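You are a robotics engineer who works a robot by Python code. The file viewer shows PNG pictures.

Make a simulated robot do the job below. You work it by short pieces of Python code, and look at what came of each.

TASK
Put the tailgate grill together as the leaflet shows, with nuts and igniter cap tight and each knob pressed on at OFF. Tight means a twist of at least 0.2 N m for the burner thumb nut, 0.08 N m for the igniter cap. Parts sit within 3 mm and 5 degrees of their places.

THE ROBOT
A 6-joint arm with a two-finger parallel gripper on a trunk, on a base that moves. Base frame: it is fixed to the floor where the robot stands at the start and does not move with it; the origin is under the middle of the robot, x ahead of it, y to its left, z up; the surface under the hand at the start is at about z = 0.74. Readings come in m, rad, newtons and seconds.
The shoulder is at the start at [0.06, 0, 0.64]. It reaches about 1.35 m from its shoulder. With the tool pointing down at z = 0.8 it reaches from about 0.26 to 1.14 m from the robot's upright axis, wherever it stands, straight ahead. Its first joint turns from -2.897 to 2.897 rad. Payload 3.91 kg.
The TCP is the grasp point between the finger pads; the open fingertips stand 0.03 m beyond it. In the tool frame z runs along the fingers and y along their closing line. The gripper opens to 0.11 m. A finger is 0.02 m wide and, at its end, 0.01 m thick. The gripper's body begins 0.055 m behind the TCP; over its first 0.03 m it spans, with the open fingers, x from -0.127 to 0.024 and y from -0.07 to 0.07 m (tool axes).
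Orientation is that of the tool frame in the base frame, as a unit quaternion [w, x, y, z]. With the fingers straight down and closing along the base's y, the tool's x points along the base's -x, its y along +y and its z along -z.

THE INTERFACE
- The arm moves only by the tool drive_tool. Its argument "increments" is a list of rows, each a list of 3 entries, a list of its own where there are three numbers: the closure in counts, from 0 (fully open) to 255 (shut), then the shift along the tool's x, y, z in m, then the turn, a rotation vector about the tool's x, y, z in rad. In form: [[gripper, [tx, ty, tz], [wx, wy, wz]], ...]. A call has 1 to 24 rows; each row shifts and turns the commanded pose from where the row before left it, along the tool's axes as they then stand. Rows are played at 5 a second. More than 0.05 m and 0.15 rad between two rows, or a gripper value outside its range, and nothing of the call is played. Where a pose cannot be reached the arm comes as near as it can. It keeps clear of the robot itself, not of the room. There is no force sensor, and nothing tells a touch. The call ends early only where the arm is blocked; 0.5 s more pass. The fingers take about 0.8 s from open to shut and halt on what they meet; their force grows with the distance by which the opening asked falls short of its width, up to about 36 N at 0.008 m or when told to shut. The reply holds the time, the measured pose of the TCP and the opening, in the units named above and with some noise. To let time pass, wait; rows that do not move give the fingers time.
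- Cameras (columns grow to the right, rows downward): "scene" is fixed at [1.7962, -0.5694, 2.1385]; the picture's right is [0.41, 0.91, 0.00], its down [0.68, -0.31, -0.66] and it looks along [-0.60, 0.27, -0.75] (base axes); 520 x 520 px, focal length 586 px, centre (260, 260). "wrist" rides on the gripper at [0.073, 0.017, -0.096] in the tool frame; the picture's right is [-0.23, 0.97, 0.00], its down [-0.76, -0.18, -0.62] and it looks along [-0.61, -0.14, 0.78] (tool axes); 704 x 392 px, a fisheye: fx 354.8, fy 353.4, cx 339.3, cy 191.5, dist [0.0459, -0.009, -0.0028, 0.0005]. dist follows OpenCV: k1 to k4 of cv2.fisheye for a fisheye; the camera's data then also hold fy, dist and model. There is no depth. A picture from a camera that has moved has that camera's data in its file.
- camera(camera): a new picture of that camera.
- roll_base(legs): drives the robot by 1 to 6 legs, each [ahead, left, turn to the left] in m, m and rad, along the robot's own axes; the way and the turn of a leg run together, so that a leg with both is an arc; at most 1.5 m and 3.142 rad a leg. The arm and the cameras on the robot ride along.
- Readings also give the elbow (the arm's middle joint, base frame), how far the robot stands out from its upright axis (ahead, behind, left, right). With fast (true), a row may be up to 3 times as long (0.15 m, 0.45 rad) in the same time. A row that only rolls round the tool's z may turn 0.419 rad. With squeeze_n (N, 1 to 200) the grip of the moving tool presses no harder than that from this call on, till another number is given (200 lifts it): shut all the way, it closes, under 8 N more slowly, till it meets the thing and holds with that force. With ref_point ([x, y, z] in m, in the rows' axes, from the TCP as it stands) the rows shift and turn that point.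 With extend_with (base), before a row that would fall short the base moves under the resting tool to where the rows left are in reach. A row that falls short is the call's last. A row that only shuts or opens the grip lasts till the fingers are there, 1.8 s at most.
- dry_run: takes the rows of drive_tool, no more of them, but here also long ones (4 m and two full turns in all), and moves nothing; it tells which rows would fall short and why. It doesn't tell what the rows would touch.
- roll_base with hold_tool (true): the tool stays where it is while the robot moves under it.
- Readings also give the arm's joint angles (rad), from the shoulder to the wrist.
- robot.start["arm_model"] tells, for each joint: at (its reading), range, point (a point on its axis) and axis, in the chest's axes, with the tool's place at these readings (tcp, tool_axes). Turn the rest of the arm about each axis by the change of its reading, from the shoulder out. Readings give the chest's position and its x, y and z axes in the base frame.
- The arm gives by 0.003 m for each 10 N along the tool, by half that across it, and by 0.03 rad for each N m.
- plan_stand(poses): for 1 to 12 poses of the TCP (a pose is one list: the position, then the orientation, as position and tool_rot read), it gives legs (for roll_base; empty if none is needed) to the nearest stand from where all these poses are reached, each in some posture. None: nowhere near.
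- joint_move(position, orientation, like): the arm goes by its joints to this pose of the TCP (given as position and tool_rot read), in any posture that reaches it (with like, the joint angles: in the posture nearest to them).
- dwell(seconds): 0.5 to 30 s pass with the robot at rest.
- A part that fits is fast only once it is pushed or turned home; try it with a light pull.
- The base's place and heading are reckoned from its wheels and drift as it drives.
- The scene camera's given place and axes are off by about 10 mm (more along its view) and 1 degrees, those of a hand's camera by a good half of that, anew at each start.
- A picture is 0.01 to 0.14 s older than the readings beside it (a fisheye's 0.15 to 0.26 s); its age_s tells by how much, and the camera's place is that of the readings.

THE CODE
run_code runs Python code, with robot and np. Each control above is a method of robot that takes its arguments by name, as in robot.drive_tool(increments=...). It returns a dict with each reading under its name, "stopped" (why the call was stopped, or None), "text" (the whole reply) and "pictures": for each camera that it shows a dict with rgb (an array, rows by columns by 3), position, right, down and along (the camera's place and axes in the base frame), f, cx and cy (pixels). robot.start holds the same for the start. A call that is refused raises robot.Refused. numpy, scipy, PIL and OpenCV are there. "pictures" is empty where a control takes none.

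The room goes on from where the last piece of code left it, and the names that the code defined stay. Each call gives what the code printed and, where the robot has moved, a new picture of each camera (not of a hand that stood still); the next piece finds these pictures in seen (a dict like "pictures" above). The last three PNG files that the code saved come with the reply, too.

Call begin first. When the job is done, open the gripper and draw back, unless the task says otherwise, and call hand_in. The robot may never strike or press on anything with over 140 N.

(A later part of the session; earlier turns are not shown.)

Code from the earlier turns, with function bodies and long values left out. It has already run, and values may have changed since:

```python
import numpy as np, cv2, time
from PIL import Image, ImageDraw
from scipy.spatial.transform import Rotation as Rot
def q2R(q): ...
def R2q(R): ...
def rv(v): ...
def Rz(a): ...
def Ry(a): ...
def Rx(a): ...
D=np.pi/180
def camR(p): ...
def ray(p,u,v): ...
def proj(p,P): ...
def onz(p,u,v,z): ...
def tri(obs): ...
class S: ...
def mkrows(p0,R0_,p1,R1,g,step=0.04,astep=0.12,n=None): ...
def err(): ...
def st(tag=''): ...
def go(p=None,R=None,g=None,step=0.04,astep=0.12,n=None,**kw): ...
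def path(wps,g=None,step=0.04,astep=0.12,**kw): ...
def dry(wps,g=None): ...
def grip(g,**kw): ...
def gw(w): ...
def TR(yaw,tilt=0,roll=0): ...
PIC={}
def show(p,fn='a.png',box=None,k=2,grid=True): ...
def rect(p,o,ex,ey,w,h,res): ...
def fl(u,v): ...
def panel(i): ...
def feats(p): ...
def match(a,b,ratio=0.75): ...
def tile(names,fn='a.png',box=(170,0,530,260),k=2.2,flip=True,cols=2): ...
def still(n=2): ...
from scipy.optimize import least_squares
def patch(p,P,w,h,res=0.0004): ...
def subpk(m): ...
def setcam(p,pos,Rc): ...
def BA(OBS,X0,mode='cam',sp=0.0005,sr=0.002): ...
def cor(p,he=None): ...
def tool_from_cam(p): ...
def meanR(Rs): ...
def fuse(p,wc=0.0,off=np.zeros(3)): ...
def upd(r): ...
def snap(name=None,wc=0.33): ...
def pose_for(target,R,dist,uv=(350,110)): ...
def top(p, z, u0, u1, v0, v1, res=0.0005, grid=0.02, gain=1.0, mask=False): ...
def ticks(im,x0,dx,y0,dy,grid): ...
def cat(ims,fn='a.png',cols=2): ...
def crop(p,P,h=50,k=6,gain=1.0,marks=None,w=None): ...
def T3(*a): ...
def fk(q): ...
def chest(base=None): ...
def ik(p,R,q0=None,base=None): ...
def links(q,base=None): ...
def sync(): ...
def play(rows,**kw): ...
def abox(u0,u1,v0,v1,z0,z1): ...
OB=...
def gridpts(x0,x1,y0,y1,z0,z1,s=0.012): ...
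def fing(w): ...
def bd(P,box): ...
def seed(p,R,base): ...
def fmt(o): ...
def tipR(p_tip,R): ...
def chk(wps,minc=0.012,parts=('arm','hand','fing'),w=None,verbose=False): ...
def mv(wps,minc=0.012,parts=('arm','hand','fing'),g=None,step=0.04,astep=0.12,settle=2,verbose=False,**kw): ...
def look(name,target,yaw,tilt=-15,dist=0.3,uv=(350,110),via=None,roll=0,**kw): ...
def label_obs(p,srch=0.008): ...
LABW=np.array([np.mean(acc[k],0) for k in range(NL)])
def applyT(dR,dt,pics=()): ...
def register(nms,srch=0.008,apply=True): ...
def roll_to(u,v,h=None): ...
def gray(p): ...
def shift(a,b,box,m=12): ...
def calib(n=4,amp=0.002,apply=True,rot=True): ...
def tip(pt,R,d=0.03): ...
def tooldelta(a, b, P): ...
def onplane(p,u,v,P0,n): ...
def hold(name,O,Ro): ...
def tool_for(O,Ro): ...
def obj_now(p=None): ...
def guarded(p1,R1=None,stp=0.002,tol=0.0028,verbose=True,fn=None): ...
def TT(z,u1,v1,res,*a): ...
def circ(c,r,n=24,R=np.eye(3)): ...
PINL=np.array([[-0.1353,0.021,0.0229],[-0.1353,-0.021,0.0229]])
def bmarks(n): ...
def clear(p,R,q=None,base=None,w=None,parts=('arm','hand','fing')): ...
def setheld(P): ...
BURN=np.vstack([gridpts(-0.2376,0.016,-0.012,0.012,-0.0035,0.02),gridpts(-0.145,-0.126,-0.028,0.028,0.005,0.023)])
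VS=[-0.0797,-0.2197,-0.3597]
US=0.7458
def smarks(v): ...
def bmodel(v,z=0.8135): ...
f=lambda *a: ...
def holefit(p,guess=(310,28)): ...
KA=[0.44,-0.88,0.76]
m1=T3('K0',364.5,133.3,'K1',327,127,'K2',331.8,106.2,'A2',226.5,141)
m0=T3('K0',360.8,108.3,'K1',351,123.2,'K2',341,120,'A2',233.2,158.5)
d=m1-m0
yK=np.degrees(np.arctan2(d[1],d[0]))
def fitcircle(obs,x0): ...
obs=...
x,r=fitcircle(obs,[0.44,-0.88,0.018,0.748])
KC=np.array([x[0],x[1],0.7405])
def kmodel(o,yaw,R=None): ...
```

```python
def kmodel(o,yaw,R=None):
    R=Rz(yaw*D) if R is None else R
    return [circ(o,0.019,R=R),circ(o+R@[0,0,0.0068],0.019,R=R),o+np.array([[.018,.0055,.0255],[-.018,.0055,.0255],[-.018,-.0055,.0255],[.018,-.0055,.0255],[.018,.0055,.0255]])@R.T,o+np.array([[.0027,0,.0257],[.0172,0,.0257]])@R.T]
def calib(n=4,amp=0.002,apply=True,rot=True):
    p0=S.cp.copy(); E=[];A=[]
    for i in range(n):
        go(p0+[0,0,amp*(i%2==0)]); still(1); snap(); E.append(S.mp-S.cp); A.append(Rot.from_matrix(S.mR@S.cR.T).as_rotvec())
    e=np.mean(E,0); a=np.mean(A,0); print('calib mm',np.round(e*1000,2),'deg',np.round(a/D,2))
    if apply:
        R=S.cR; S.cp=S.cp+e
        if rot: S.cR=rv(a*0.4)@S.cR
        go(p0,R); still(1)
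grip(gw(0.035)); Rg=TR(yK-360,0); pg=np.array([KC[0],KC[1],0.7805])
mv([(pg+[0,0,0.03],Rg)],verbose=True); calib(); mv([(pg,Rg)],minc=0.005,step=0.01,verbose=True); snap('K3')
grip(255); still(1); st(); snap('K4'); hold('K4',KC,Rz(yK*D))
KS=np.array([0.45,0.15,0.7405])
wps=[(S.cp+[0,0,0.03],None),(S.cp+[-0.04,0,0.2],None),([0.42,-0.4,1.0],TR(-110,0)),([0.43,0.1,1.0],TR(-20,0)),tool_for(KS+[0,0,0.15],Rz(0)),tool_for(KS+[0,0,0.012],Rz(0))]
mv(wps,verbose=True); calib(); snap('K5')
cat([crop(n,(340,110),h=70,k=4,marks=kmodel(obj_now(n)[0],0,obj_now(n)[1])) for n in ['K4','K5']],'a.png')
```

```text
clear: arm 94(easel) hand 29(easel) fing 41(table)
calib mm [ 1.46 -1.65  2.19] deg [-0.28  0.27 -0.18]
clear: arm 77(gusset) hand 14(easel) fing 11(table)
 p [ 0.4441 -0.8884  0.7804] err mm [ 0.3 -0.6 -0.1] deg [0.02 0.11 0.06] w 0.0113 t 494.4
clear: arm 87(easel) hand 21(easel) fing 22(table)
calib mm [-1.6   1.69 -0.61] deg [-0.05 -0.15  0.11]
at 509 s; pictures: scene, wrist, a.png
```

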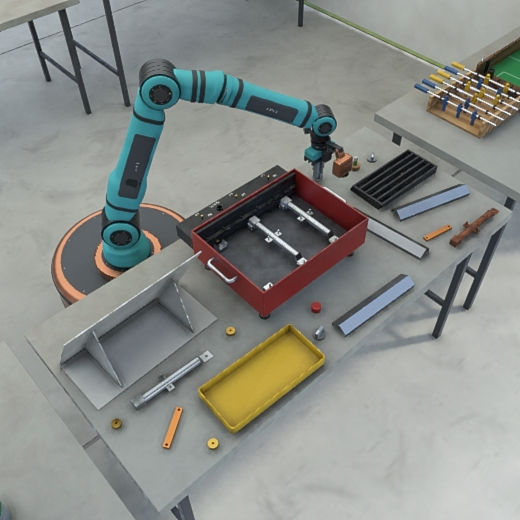

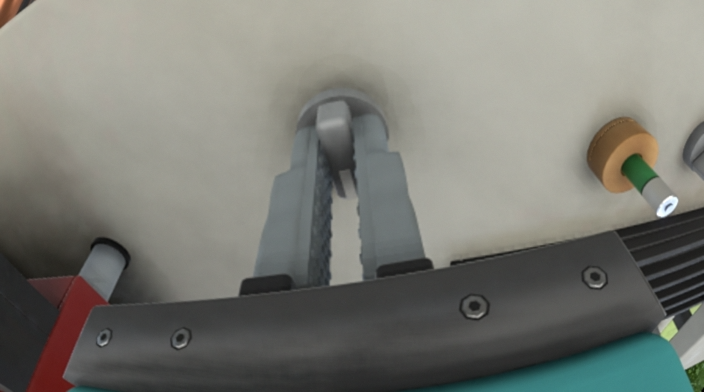

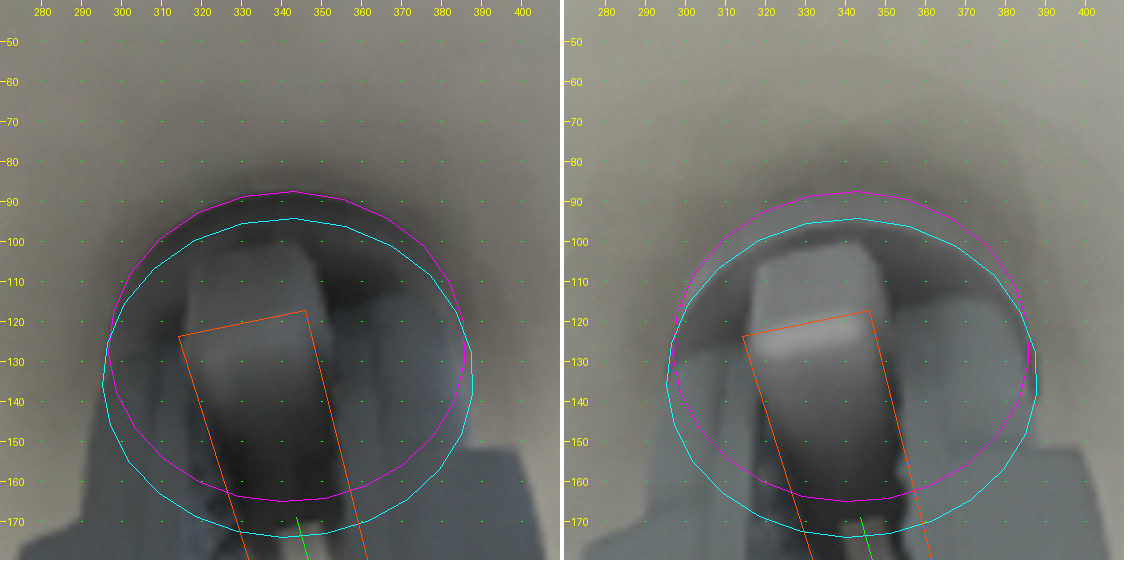

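```python
go(S.cp+[0,0,-0.008],step=0.004); print(guarded(S.cp+[0,0,-0.007],None,0.001,0.002,verbose=4))
go(S.cp+[0,0,0.0012]); grip(gw(0.04)); go(S.cp+[0,0,0.06],step=0.015); still(1); snap('K6')
OB['knobS']=abox(0.43,0.47,0.13,0.17,0.74,0.767)
mv([([0.45,0.15,1.05],None),([0.42,-0.45,1.3],TR(-20,10))],g=0)
def e_(n,x,y,z): return onz(PIC[n],703.5-x/2,391.5-(y/2+90),z)
print('table end',e_('E0',803,300,0.77),e_('E0',580,325,0.77),e_('E1',135,1103-608,0.77))
print('cornhole blue',e_('E0',297,399,0.0),e_('E0',190,402,0),e_('E0',345,365,0),e_('E2',1265,253,0),e_('E2',1313,238,0),e_('E2',1155,226,0))
print('cornhole yellow',e_('E0',1172,304,0),e_('E0',1128,276,0),e_('E0',1288,303,0),'back table leg',e_('E0',1340,420,0))
print('generator',e_('E0',545,243,0),'cooler',e_('E3',1285,1200-608,0),e_('E3',1238,1168-608,0),e_('E3',1360,1150-608,0))
print('pole dir',PIC['E0']['position'],ray(PIC['E0'],703.5-458/2,391.5-(190/2+90)))
```

```text
cmd 449.9 150.1 780.5 | err -0.5 -0.2 0.8 | rot 0.02 -0.07 0.36 | w 11.3
cmd 449.9 150.1 779.5 | err -0.2 -1.1 -0.2 | rot -0.02 -0.11 0.32 | w 11.3
cmd 449.9 150.1 778.5 | err -0.2 -1.2 0.8 | rot -0.03 -0.10 0.38 | w 11.3
cmd 449.9 150.1 777.5 | err -0.3 -1.0 1.8 | rot -0.03 -0.11 0.31 | w 11.3
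True
table end [ 0.3463 -2.5869  0.77  ] [ 1.0697 -2.5911  0.77  ] [ 0.3384 -2.5504  0.77  ]
cornhole blue [ 3.6225 -3.8754  0.    ] [ 4.7002 -3.8533  0.    ] [ 3.6165 -4.4496  0.    ] [ 3.6496 -3.9271  0.    ] [ 3.6175 -4.4459  0.    ] [ 4.694 -3.88   0.   ]
cornhole yellow [-1.6143 -3.8948 -0.    ] [-1.5998 -4.4366  0.    ] [-2.2016 -3.6064  0.    ] back table leg [-1.6387 -2.4813  0.    ]
generator [ 3.2451 -7.834   0.    ] cooler [2.0768 0.7499 0.    ] [2.1319 0.9313 0.    ] [2.4078 0.62   0.    ]
pole dir [ 0.2857 -0.5066  1.4754] [ 0.4669 -0.88   -0.0874]
at 523 s; pictures: scene, wrist
```

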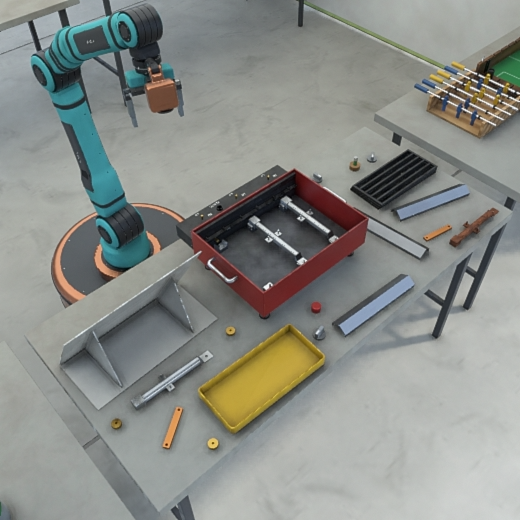

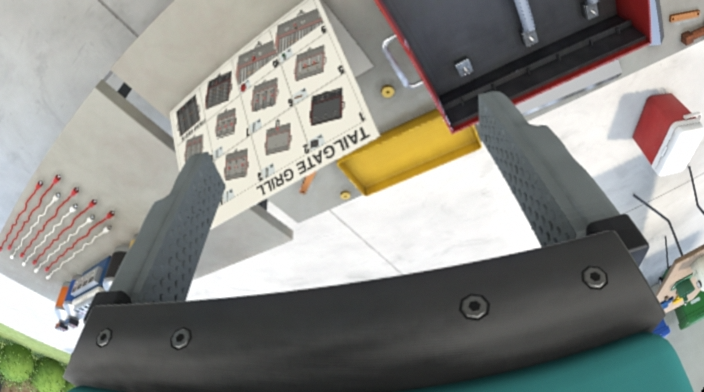

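```python
h=S.base[2]/D
mv([(np.r_[S.base[:2],0]+Rz(h*D)@[0.42,0,1.25],TR(h,25))])
def legs(L):
    r=upd(robot.roll_base(legs=[[float(x) for x in l] for l in L])); print('base',S.base[:2],S.base[2]/D,r['stopped'])
    if r['stopped']: print(r['text'])
    play([[S.g,[0,0,0],[0,0,0]]]*2); sync()
def drive(u,v):
    d=Rz(-S.base[2])@[u-S.base[0],v-S.base[1],0]; n=int(np.ceil(np.linalg.norm(d)/1.4)); legs([[d[0]/n,d[1]/n,0]]*n)
def turn(h): legs([[0,0,(h*D-S.base[2]+np.pi)%(2*np.pi)-np.pi]])
drive(-0.4,-0.5); turn(-80); drive(-0.4,-1.9); snap('N0'); print(S.r['text'])
def flipshow(ns,fn='a.png'): cat([Image.fromarray(PIC[n]['rgb'][::-1,::-1][90:]).resize((1408,604),Image.BICUBIC) for n in ns],fn,1)
turn(-35); snap('N1'); flipshow(['N0','N1'])
```

```text
base [-0.3973 -0.5039] -18.346565300620657 None
base [-0.3975 -0.4998] -79.53845782059257 None
base [-0.4004 -1.902 ] -79.13738736400101 None
clock: 539.2
position: [0.4023, -2.2964, 1.252]
tool_rot: [0.185, 0.496, 0.842, -0.109]
gripper_width: 0.11
joint angles: [-0.002, -0.456, 0.0, 1.646, 0.0, 1.518, -0.002]
elbow: [0.1221, -1.79, 1.1949]
joints allow a turn about the tool's z of: [2.967, -2.967]
robot x, y, heading: [0.2051, -1.931, -1.068]
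stands out: [0.516, 0.305, 0.305, 0.305]
chest position: [0.2298, -1.9827, 0.6396]
chest axes: [[0.4809, -0.8768, -0.0007], [0.8768, 0.4809, 0.0], [0.0003, -0.0006, 1.0]]
base [-0.4043 -1.8982] -34.61856668233604 None
at 542 s; pictures: scene, wrist, a.png
```

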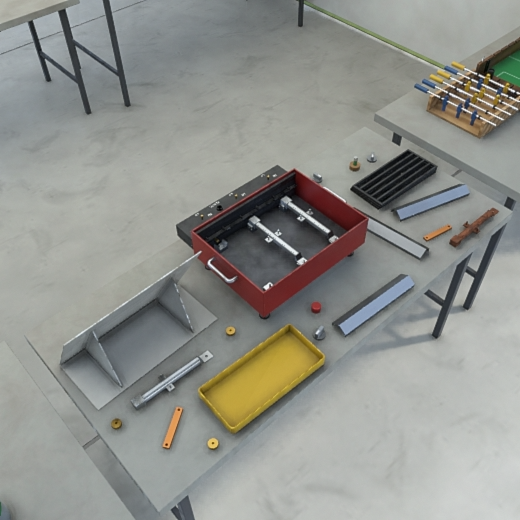

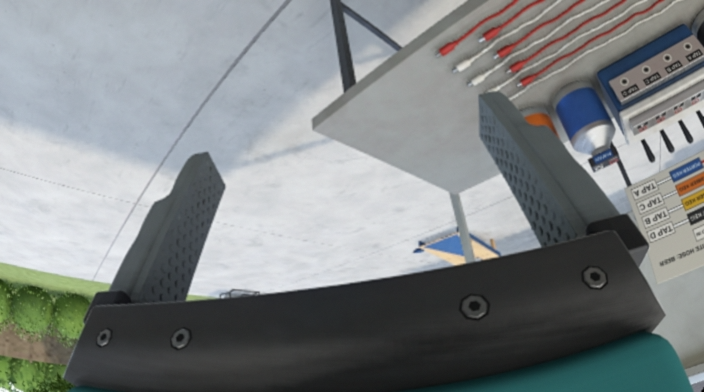

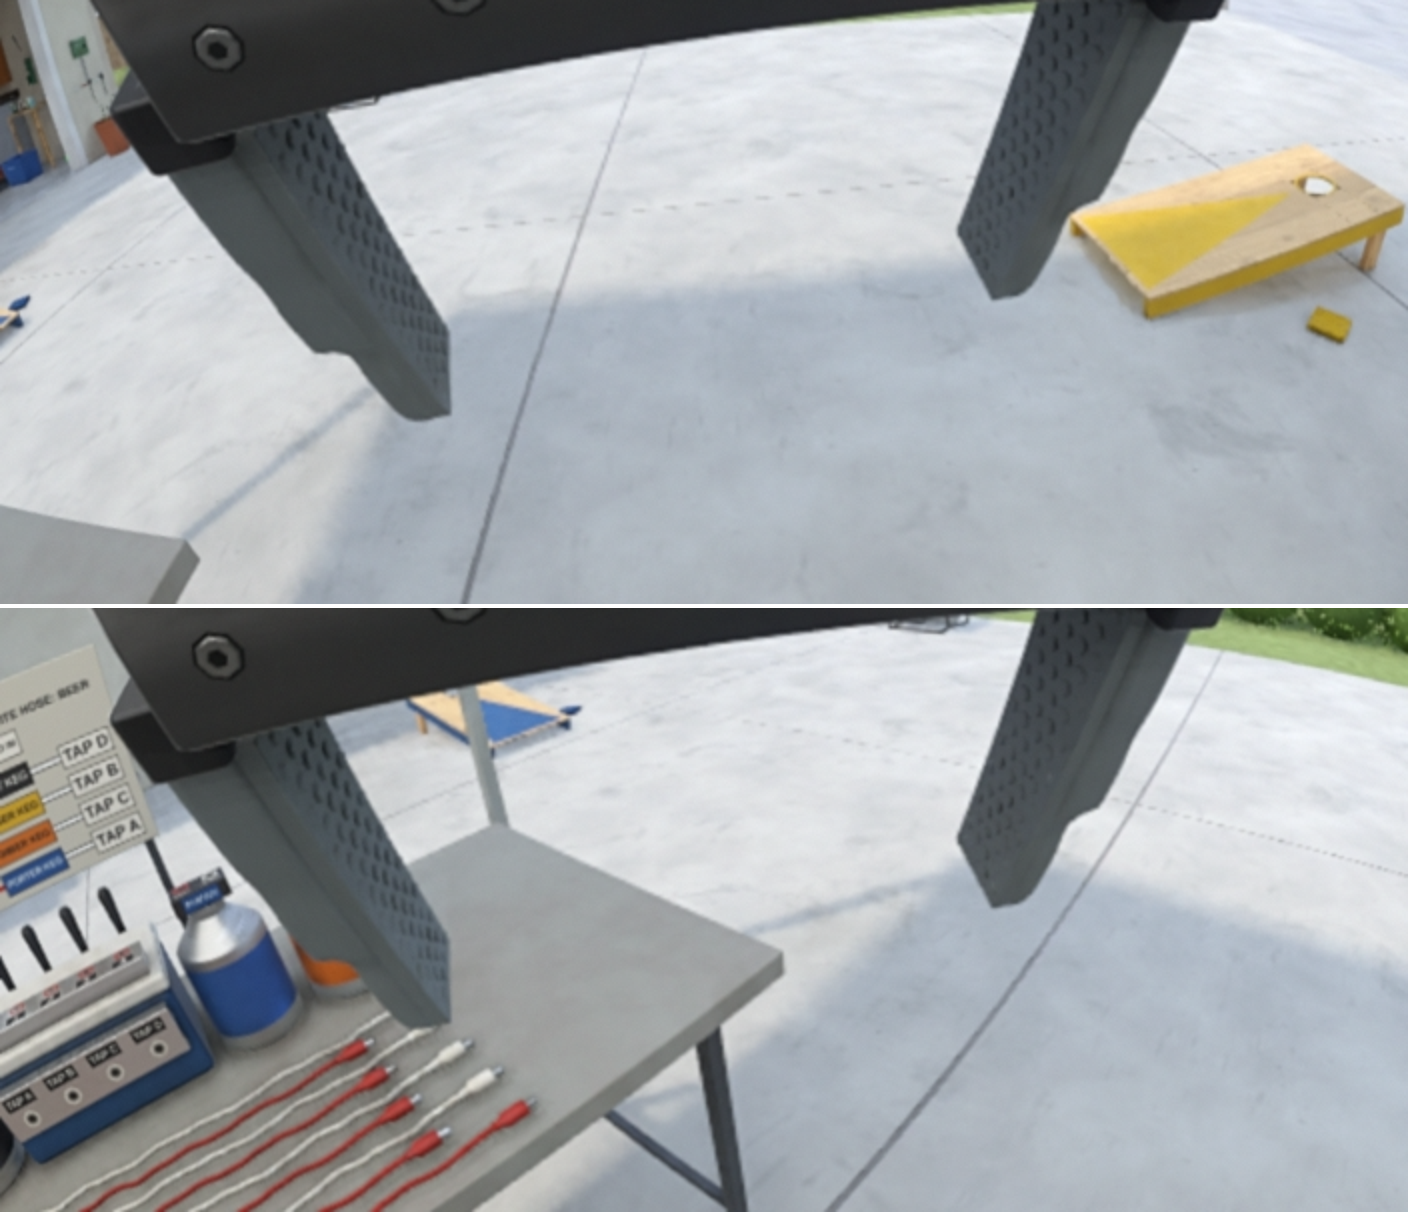

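```python
d1=ray(PIC['N1'],465,200); o1=PIC['N1']['position']; d0=ray(PIC['E0'],703.5-458/2,391.5-(190/2+90)); o0=PIC['E0']['position']
t=np.linalg.solve(np.c_[d0[:2],-d1[:2]],(o1-o0)[:2]); print('pole',o0+d0*t[0]); print('corner',onz(PIC['N1'],313,120,0.77),onz(PIC['N1'],455,194,0.77))
turn(-90); drive(-0.3,-3.5); turn(10); snap('N2'); flipshow(['N2'])
```

```text
pole [ 1.4732 -2.7447  1.253 ]
corner [ 0.3196 -2.5736  0.77  ] [ 1.0444 -2.5986  0.77  ]
base [-0.4024 -1.8977] -90.71113482564364 None
base [-0.3085 -3.5196] -90.08088125099972 None
base [-0.3033 -3.5215] 9.728366660789682 None
at 559 s; pictures: scene, wrist, a.png
```

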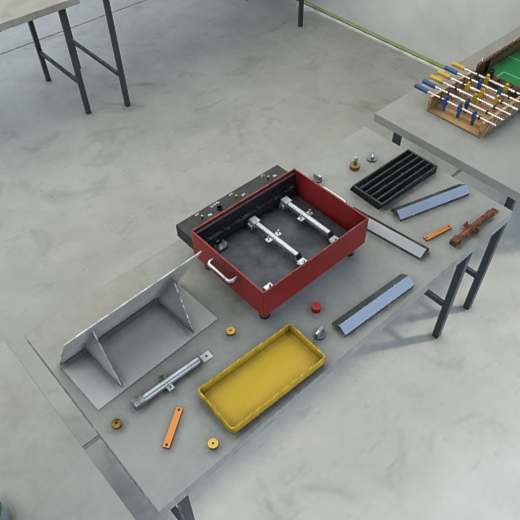

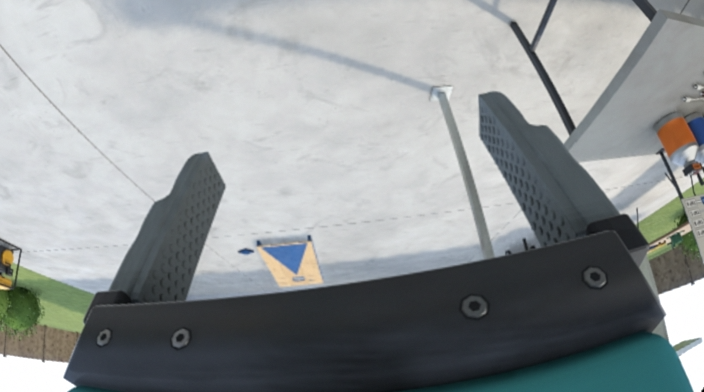

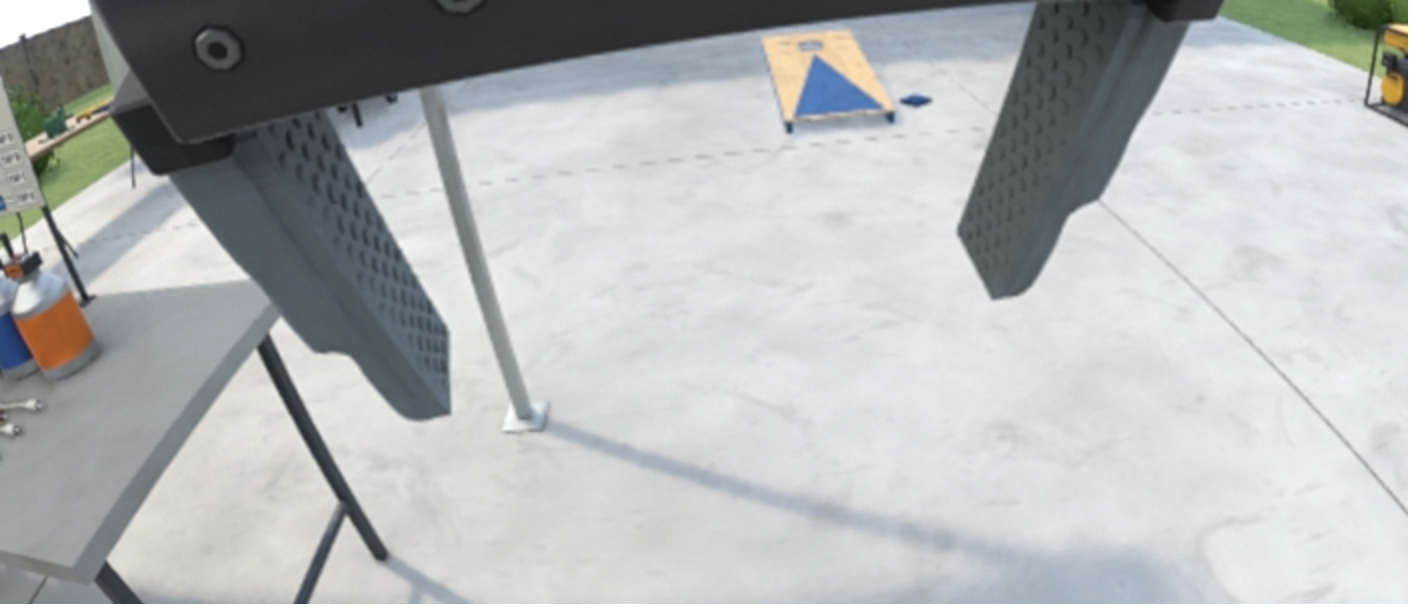

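```python
pf=onz(PIC['N2'],441,92,0); print('pole foot',pf,'table corner',onz(PIC['N2'],664,12,0.77))
drive(pf[0]+0.8,pf[1]-0.8); turn(100); snap('N3'); flipshow(['N3'])
```

```text
pole foot [ 1.4975 -2.7979  0.    ] table corner [ 0.3255 -2.6596  0.77  ]
base [ 2.3143 -3.5725] 10.587803353485917 None
base [ 2.3109 -3.5731] 99.68274049632892 None
at 577 s; pictures: scene, wrist, a.png
```

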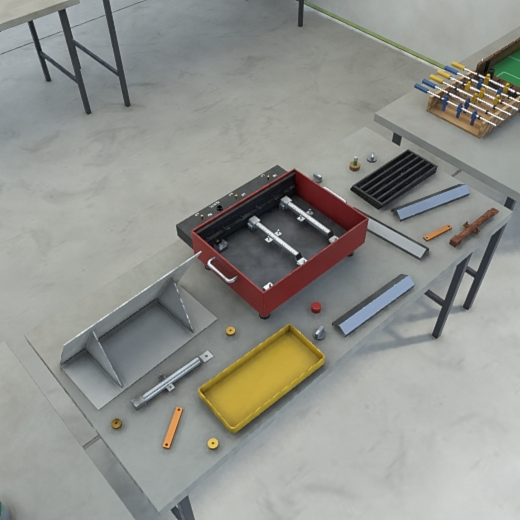

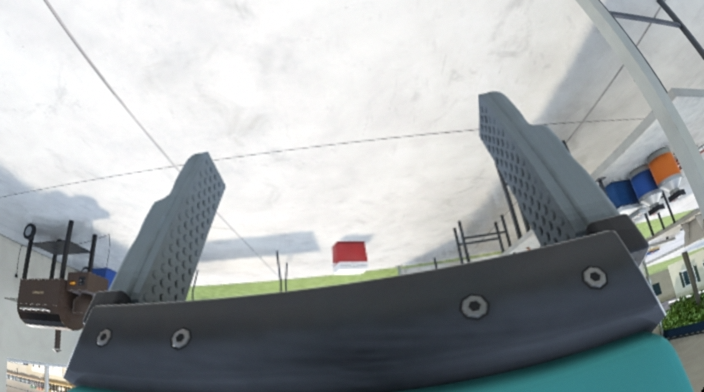

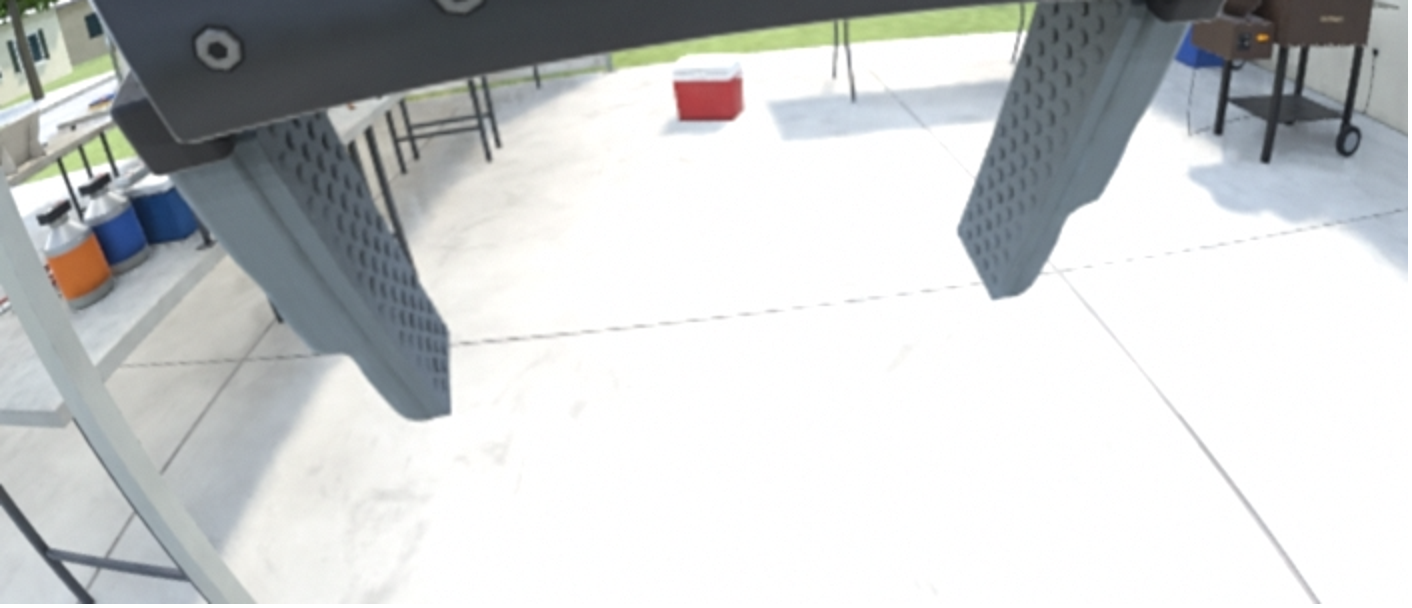

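```python
drive(2.3,-2.0); drive(1.85,-0.5); turn(180)
h=S.base[2]/D; go(np.r_[S.base[:2],0]+Rz(h*D)@[0.62,0,1.22],TR(h,10)); still(2); p=snap('N4')
rimW=np.array([[0.478,-0.435,.9005],[0.802,-0.435,.9005],[0.802,-0.005,.9005],[0.478,-0.005,.9005],[0.478,-0.435,.9005]])
crop(p,(352,150),h=150,w=352,k=2,marks=[rimW]).save('a.png')
```

```text
base [ 2.2944 -2.0073] 100.02651517340742 None
base [ 1.8431 -0.5053] 100.14110673243357 None
base [ 1.8417 -0.5062] -179.9206635275128 None
at 601 s; pictures: scene, wrist, a.png
```

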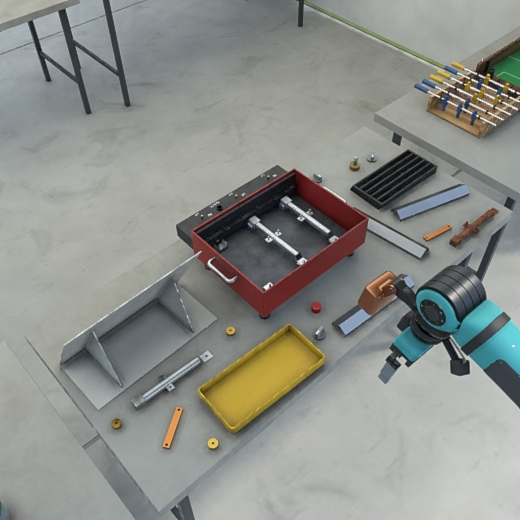

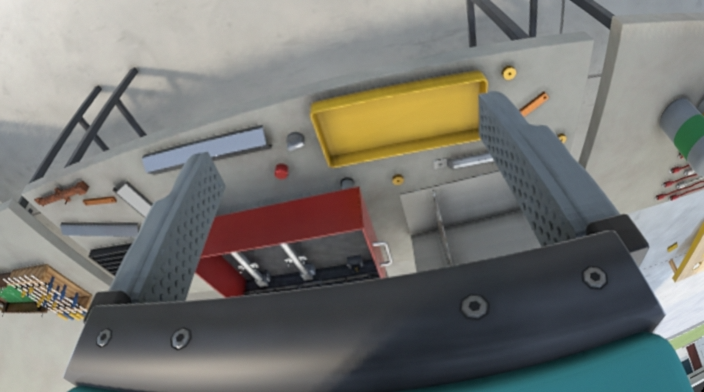

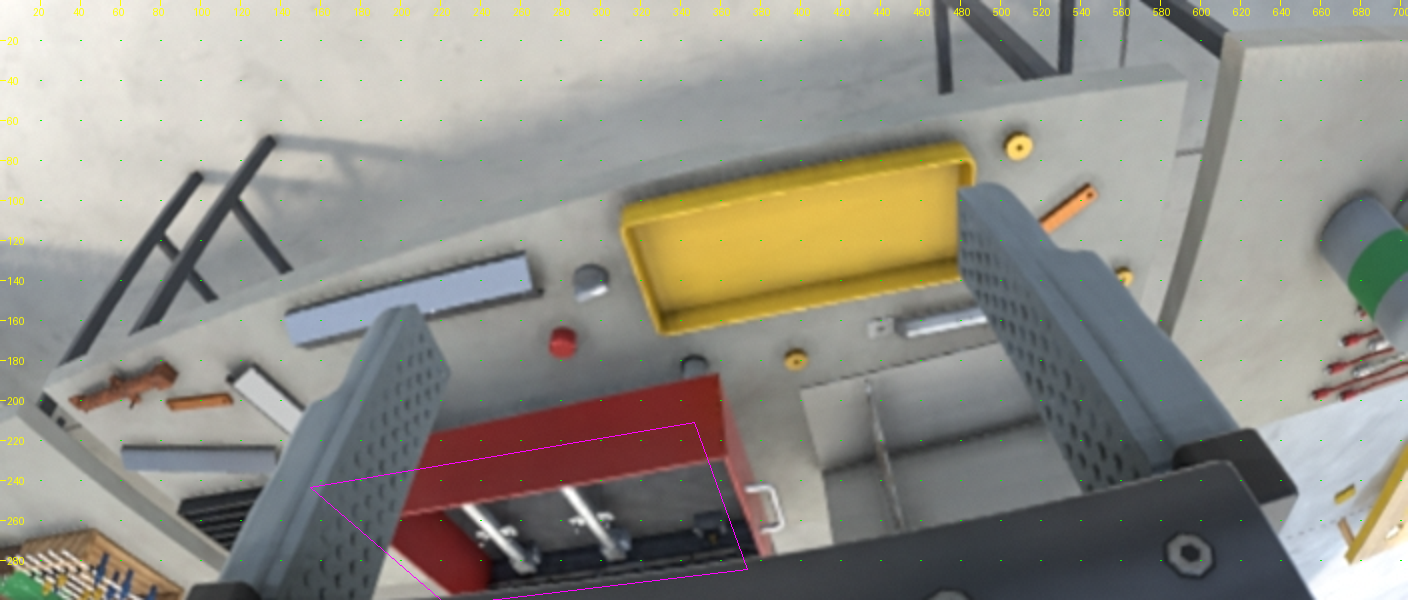

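```python
def rigid(A,B):
    A=np.array(A)[:,:2];B=np.array(B)[:,:2]; a=A-A.mean(0); b=B-B.mean(0)
    th=np.arctan2((a[:,0]*b[:,1]-a[:,1]*b[:,0]).sum(),(a*b).sum()); dR=Rz(th); dt=np.r_[B.mean(0)-dR[:2,:2]@A.mean(0),0]
    print('yaw',th/D,'shift',B.mean(0)-A.mean(0),'res',np.round((A@dR[:2,:2].T+dt[:2]-B)*1000,1).tolist()); return dR,dt
p=PIC['N4']
A=[onz(p,509.5,73.5,0.755),onz(p,397.5,179.5,0.755),onz(p,281,174,0.758),onz(p,362.5,228,0.9005)]
applyT(*rigid(A,[(0.9865,-0.774),(0.752,-0.5197),(0.865,-0.275),(0.802,-0.435)]),['N4']); print(S.base)
drive(1.38,-0.35); print(S.cp)
mv([([0.62,-0.24,1.06],TR(180,-5))]); p=snap('N5')
crop(p,(352,150),h=150,w=352,k=2,marks=[rimW]+[P for P in LABW]).save('a.png')
```

```text
yaw -2.428655672443848 shift [0.0611 0.0169] res [[-3.0, -0.2], [5.9, 0.4], [-4.2, -1.4], [1.3, 1.2]]
[ 1.9022 -0.5338 -3.1846]
base [ 1.3821 -0.3509] -182.2347276409305 None
[ 0.7642 -0.3268  1.2189]
at 607 s; pictures: scene, wrist, a.png
```

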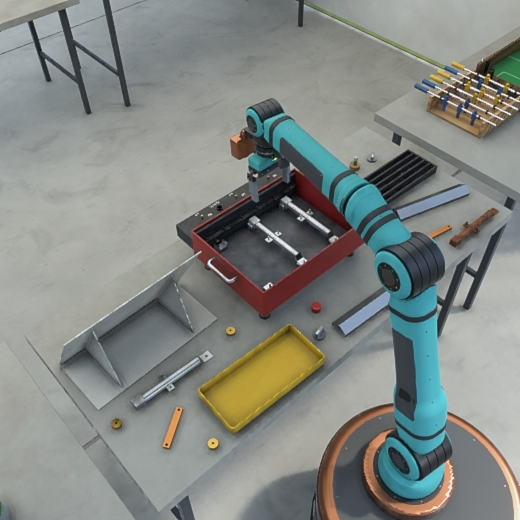

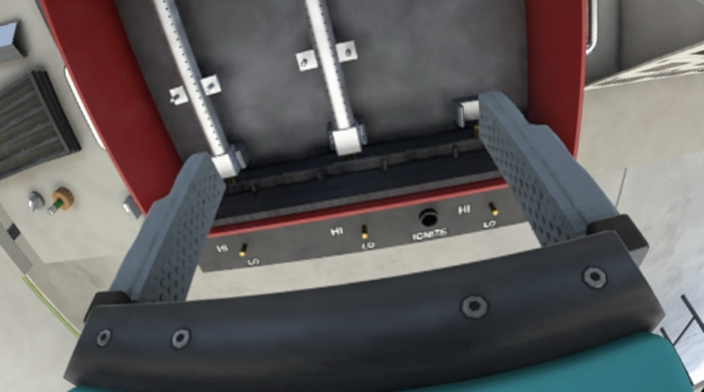

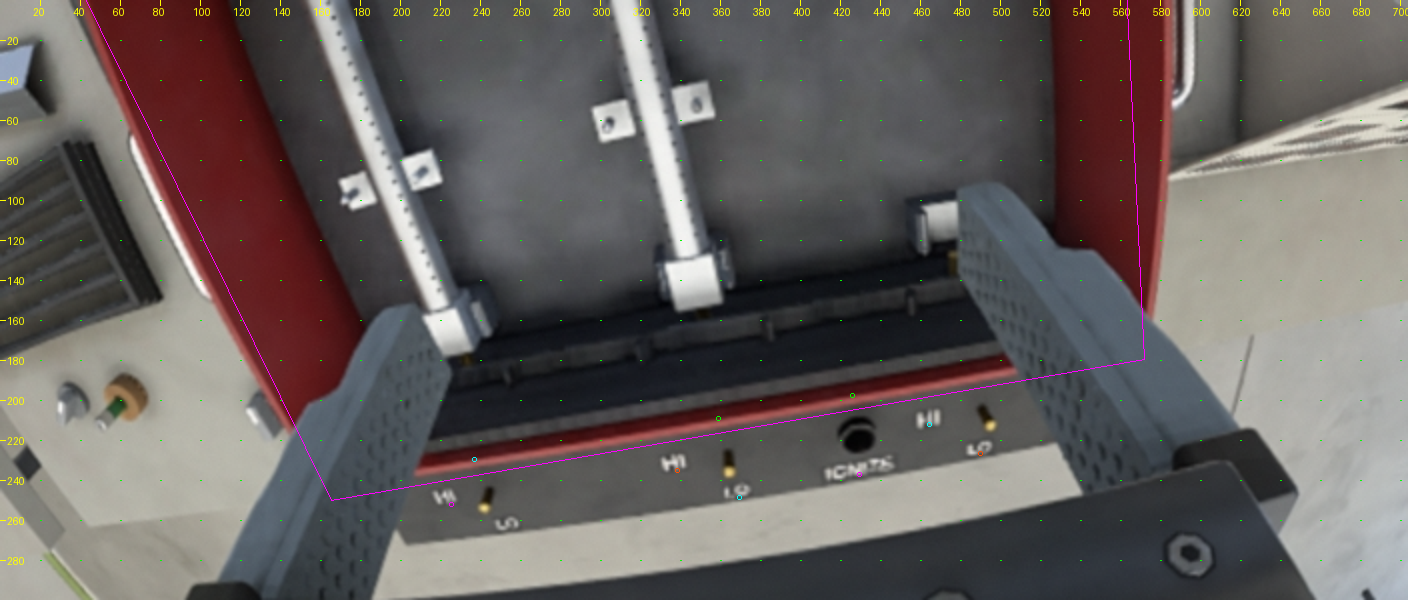

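```python
T=[0.435,-0.22,0.8657]
look('R0',T,180,-8,0.25,(350,70)); look('R1',T,110,-12,0.25); look('R2',T,250,-12,0.25); look('R3',T,310,-12,0.25)
RR=['R0','R1','R2','R3']; register(RR,0.02); register(RR); print(S.base)
mv([([0.75,-0.3,1.05],TR(200,0)),([0.85,-0.6,1.05],TR(150,0))],verbose=True)
look('Q0',[0.77,-0.70,0.755],180,5,0.27,verbose=True)
look('Q1',[0.80,-0.70,0.755],270,-10,0.30,verbose=True)
cat([top(n,0.755,0.71,0.83,-0.95,-0.49,0.00032,0.01,1.1) for n in ['Q0','Q1','P5']],'b.png',1)
```

```text
R0 7 [ 6.087  -0.3427]
R1 4 [ 5.9026 -0.8377]
R2 6 [4.7078 0.4081]
R3 7 [5.357  0.3519]
reg: yaw 0.55 deg, shift at panel [-5.4986  0.0349] rms 0.4221846094577617 scale 0.9972010932146205
R0 7 [ 0.3324 -0.3085]
R1 4 [-0.1326 -0.7342]
R2 6 [-0.58    0.4356]
R3 7 [0.2104 0.3478]
reg: yaw -0.00 deg, shift at panel [0.0088 0.002 ] rms 0.4223259359162393 scale 0.9971496056880652
[ 1.3779 -0.3419 -3.171 ]
clear: arm 133(table) hand 98(easel) fing 73(wallF)
clear: arm 137(easel) hand 41(easel) fing 130(table)
clear: arm 115(easel) hand 27(easel) fing 78(easel)
at 635 s; pictures: scene, wrist, b.png
```

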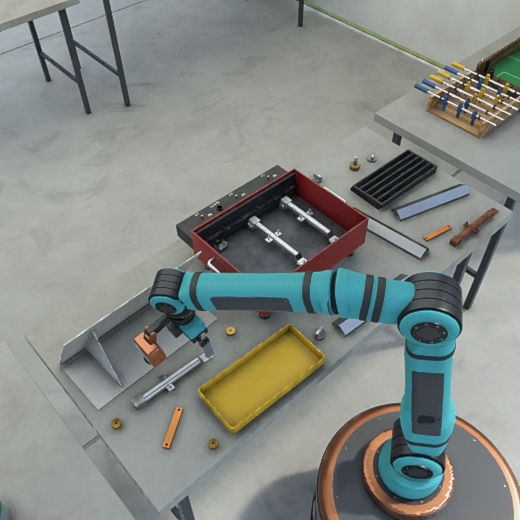

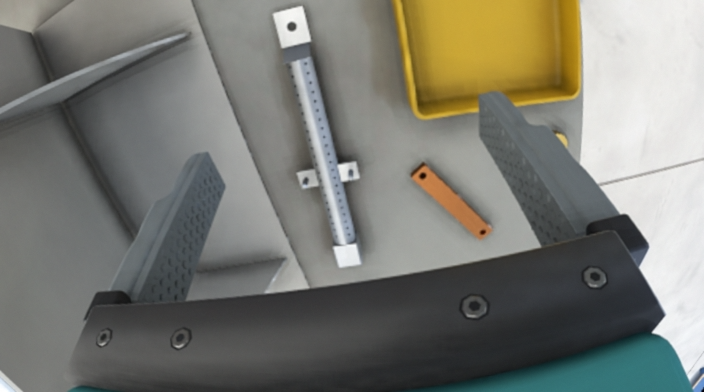

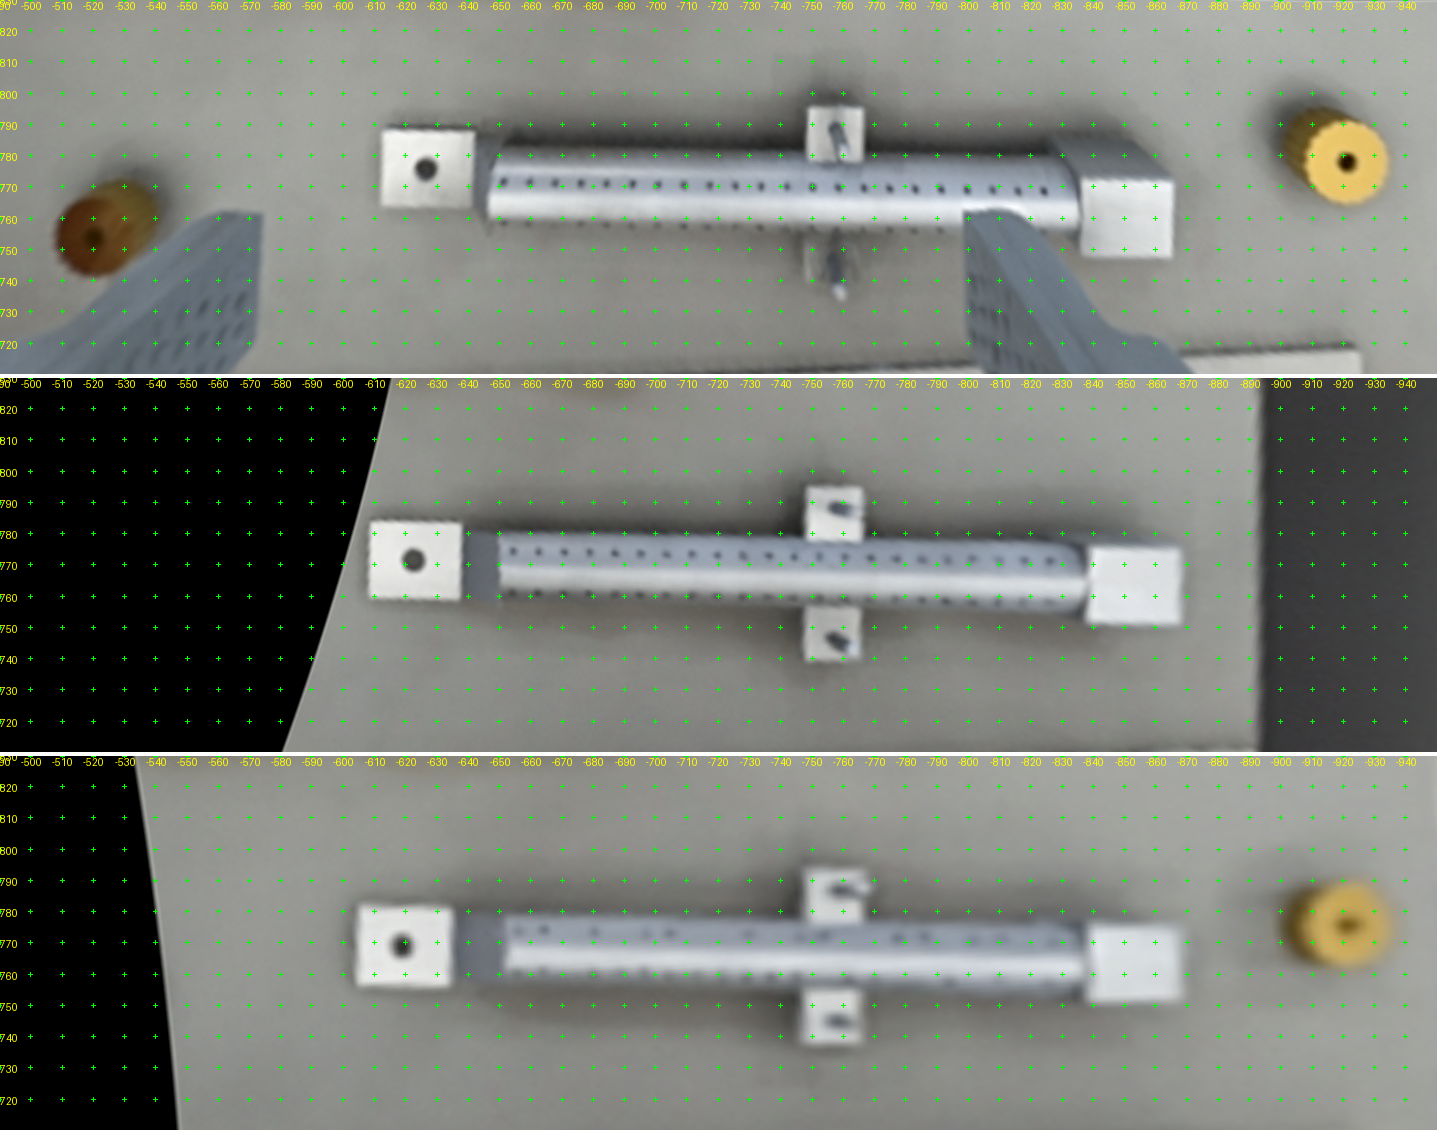

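```python
f=lambda *a:TT(0.755,0.83,-0.49,0.00032,*a)
hB=f('Q0',426,169,'Q1',413,182); h1=f('Q0',1173,181,'Q1',1182,170); h2=f('Q0',1172,257,'Q1',1181,246)
d=hB-(h1+h2)/2; yB=np.degrees(np.arctan2(d[1],d[0])); print(yB,np.linalg.norm(d[:2])); hB[2]=0.7442
OB['scrap']=abox(0.85,1.0,-0.72,-0.375,0.74,0.775)
Rg=TR(yB+180,0); pg=hB-Rz(yB*D)@[0.047,0,0]; pg[2]=0.7735
grip(gw(0.045)); mv([(pg+[0.01,0,0.12],Rg),(pg+[0,0,0.02],Rg)],verbose=True); calib(); p=snap('Q3')
crop(p,(340,140),h=140,w=130,k=3,marks=[circ(hB,0.004),hB+Rz(yB*D)@PINL[0],hB+Rz(yB*D)@PINL[1],np.array([S.cp+[0,0,-0.03],S.cp+[0,0,-0.05]])]).save('a.png')
```

```text
[ 769.9 -622.4  744.8] [0.1, 0.1]
[ 777.  -860.2  764. ] [0.4, 0.3]
[ 753.4 -860.1  763.7] [0.4, 0.3]
88.8747320931265 0.23781863400783623
clear: arm 50(easel) hand 48(easel) fing 24(table)
calib mm [ 0.64 -0.27 -0.7 ] deg [-0.11 -0.09 -0.19]
at 642 s; pictures: scene, wrist, a.png
```

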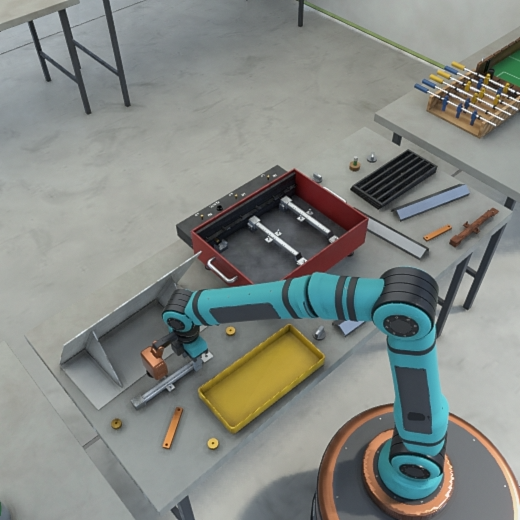

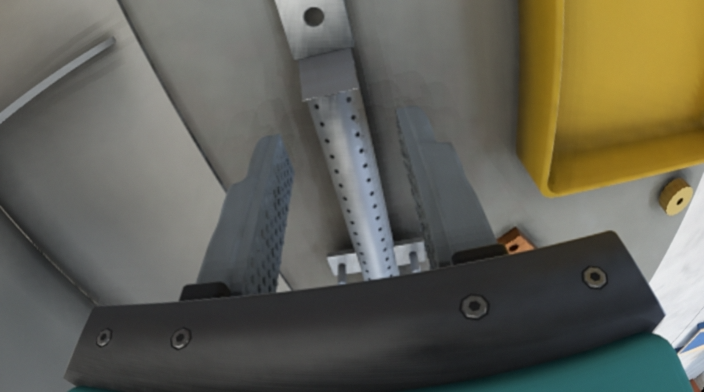

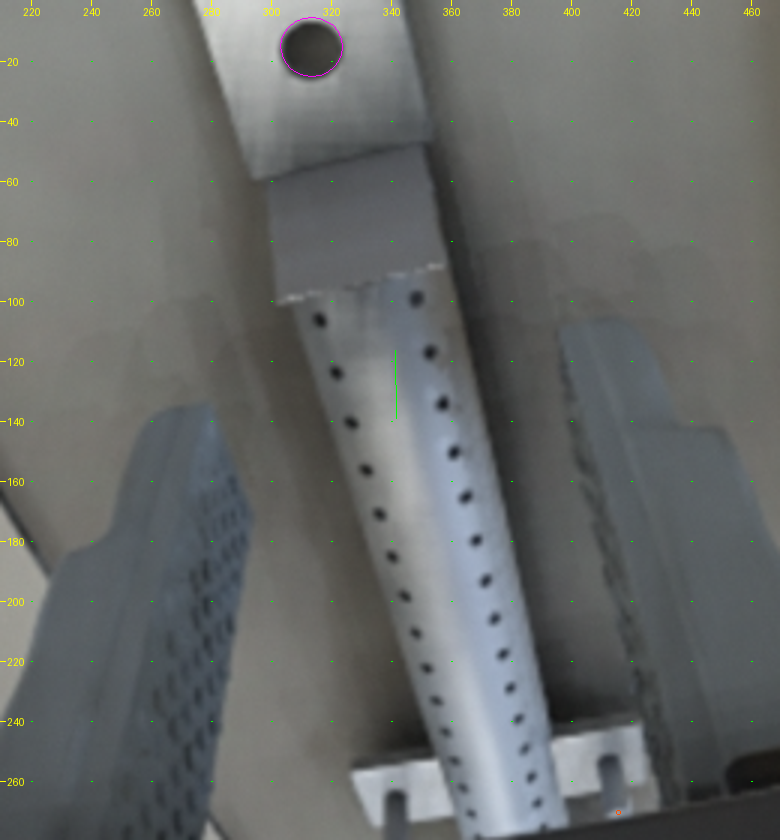

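```python
mv([(pg,Rg)],minc=0.002,step=0.01); grip(255); still(2); st(); snap('Q5')
go(S.cp+[0,0,0.012],step=0.004); still(2); p=snap('Q6')
uv,ar=holefit(PIC['Q5']); print(uv,ar,holefit(PIC['Q6']))
h2=onz(PIC['Q5'],*uv,0.7442); print(h2); hold('Q5',h2,Rz(yB*D)); setheld(BURN)
wps=[(S.cp+[0.0,0,0.06],None),(S.cp+[0.03,0,0.21],None),tool_for([0.80,-0.25,0.97],Rz(80*D)),tool_for([0.76,-0.30,0.97],Rz(0)),tool_for([US+0.008,VS[2],0.96],Rz(0)),tool_for([US+0.008,VS[2],0.838],Rz(0))]
mv(wps,minc=0.007,verbose=True,step=0.03,astep=0.1); calib()
go(*tool_for([US,VS[2],0.8305],Rz(0)),step=0.003); still(2); p=snap('Q8'); st()
cat([crop('Q6',(360,140),h=140,w=100,k=2,marks=bmarks('Q6')),crop(p,(310,45),h=45,w=60,k=7,marks=bmarks('Q8')[:1]+smarks(VS[2]))],'a.png')
```

```text
p [ 0.7692 -0.6691  0.7741] err mm [0.3 0.3 0.6] deg [ 0.19 -0.28 -0.05] w 0.0210 t 644.4
[310.2966  26.549 ] 408 (array([310.3482,  26.3325]), np.int32(382))
[ 0.7702 -0.6222  0.7442]
clear: arm 50(easel) hand 25(wallR) fing 36(table) held 8(ledB)
calib mm [-0.77 -0.66  0.76] deg [0.03 0.05 0.12]
 p [ 0.6973 -0.3594  0.8605] err mm [-1.1  0.1 -0.3] deg [-0.07  0.01  0.11] w 0.0210 t 663.3
at 663 s; pictures: scene, wrist, a.png
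```

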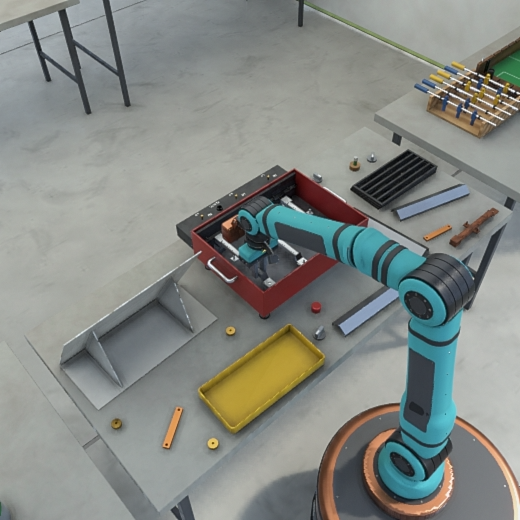

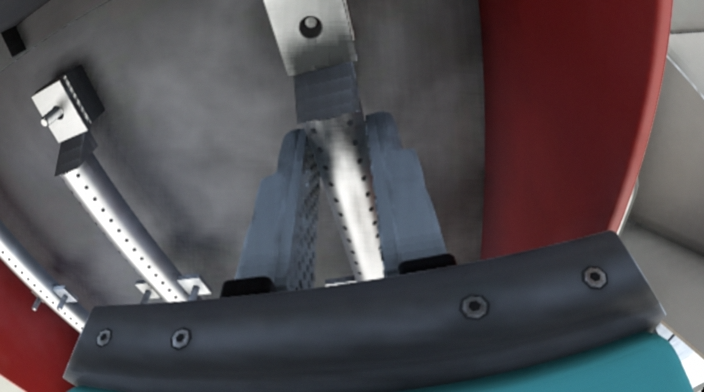

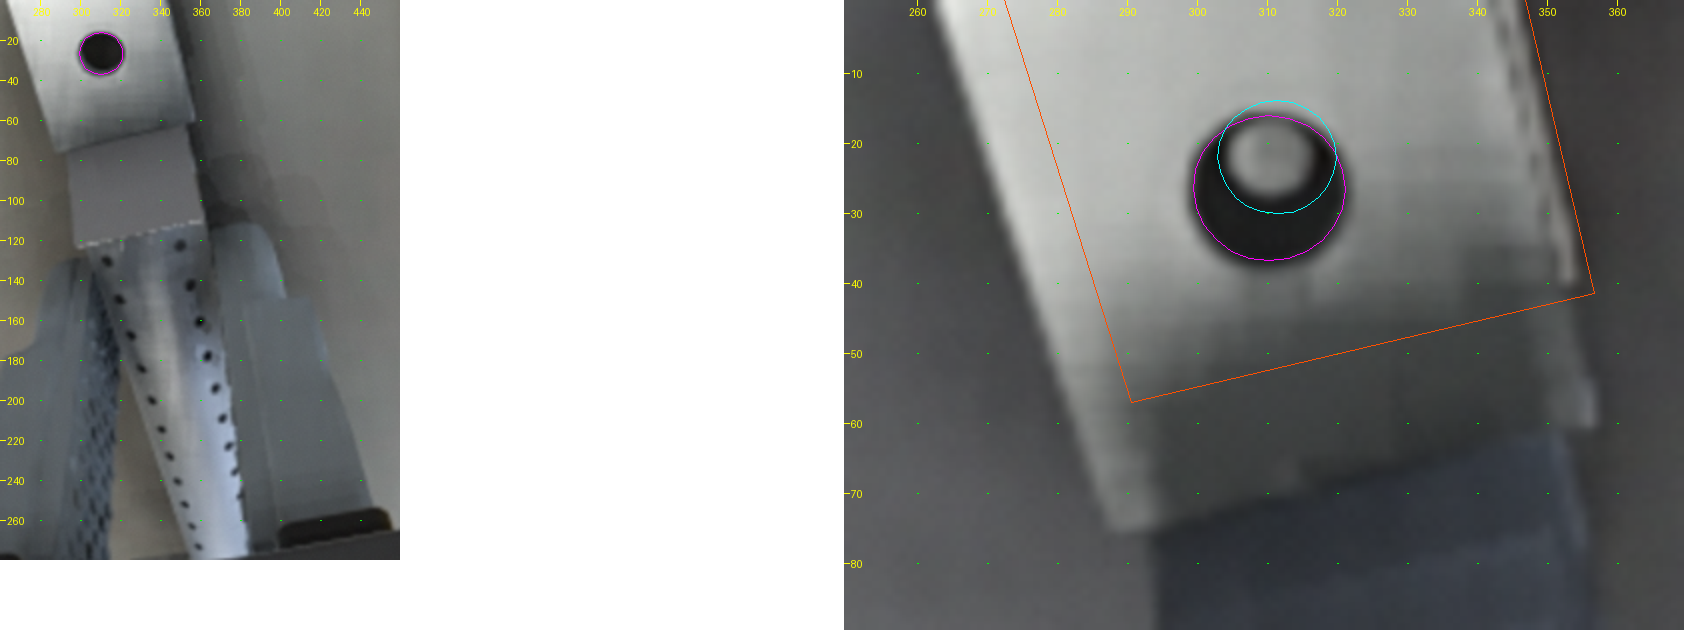

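```python
p=PIC['Q8']; zo=obj_now(p)[0][2]; d=onz(p,310.6,21.8,0.8245)-onz(p,310.3,26.5,zo); d[2]=0; print(d*1000); go(S.cp+d)
hit=guarded(S.cp+[0,0,-0.0195],None,0.0015,0.0028,verbose=5); p=snap('Q9'); o=obj_now(p)[0]; print(hit,o)
if abs(o[2]-0.8135)<0.0018:
    go(S.cp+[0,0,0.002]); grip(gw(0.045)); still(1); S.held=None
    go(S.cp+[0,0,0.11],step=0.02); grip(0)
    OB['bR']=abox(0.508,0.76,VS[2]-0.028,VS[2]+0.028,0.80,0.837)
    look('Q11',[0.63,-0.30,0.825],270,-12,0.30,verbose=True)
    crop('Q11',(350,110),h=110,w=200,k=4,gain=1.3,marks=bmodel(VS[2])+bmodel(VS[1])).save('a.png')
```

```text
[0.4863 0.1696 0.    ]
cmd 698.9 -359.4 847.3 | err -0.0 0.5 0.9 | rot -0.03 0.01 0.17 | w 21.0
cmd 698.9 -359.4 845.8 | err 0.4 0.4 1.0 | rot 0.01 -0.00 0.13 | w 21.0
cmd 698.9 -359.4 844.3 | err 0.3 0.6 -0.1 | rot 0.04 0.11 0.11 | w 21.0
cmd 698.9 -359.4 842.8 | err 0.7 -0.2 1.4 | rot 0.03 0.22 0.14 | w 21.0
cmd 698.9 -359.4 841.3 | err 0.7 -0.1 2.3 | rot 0.02 0.42 0.06 | w 21.0
False [ 0.7465 -0.3596  0.8122]
clear: arm 139(easel) hand 68(easel) fing 30(wallR)
at 682 s; pictures: scene, wrist, a.png
```

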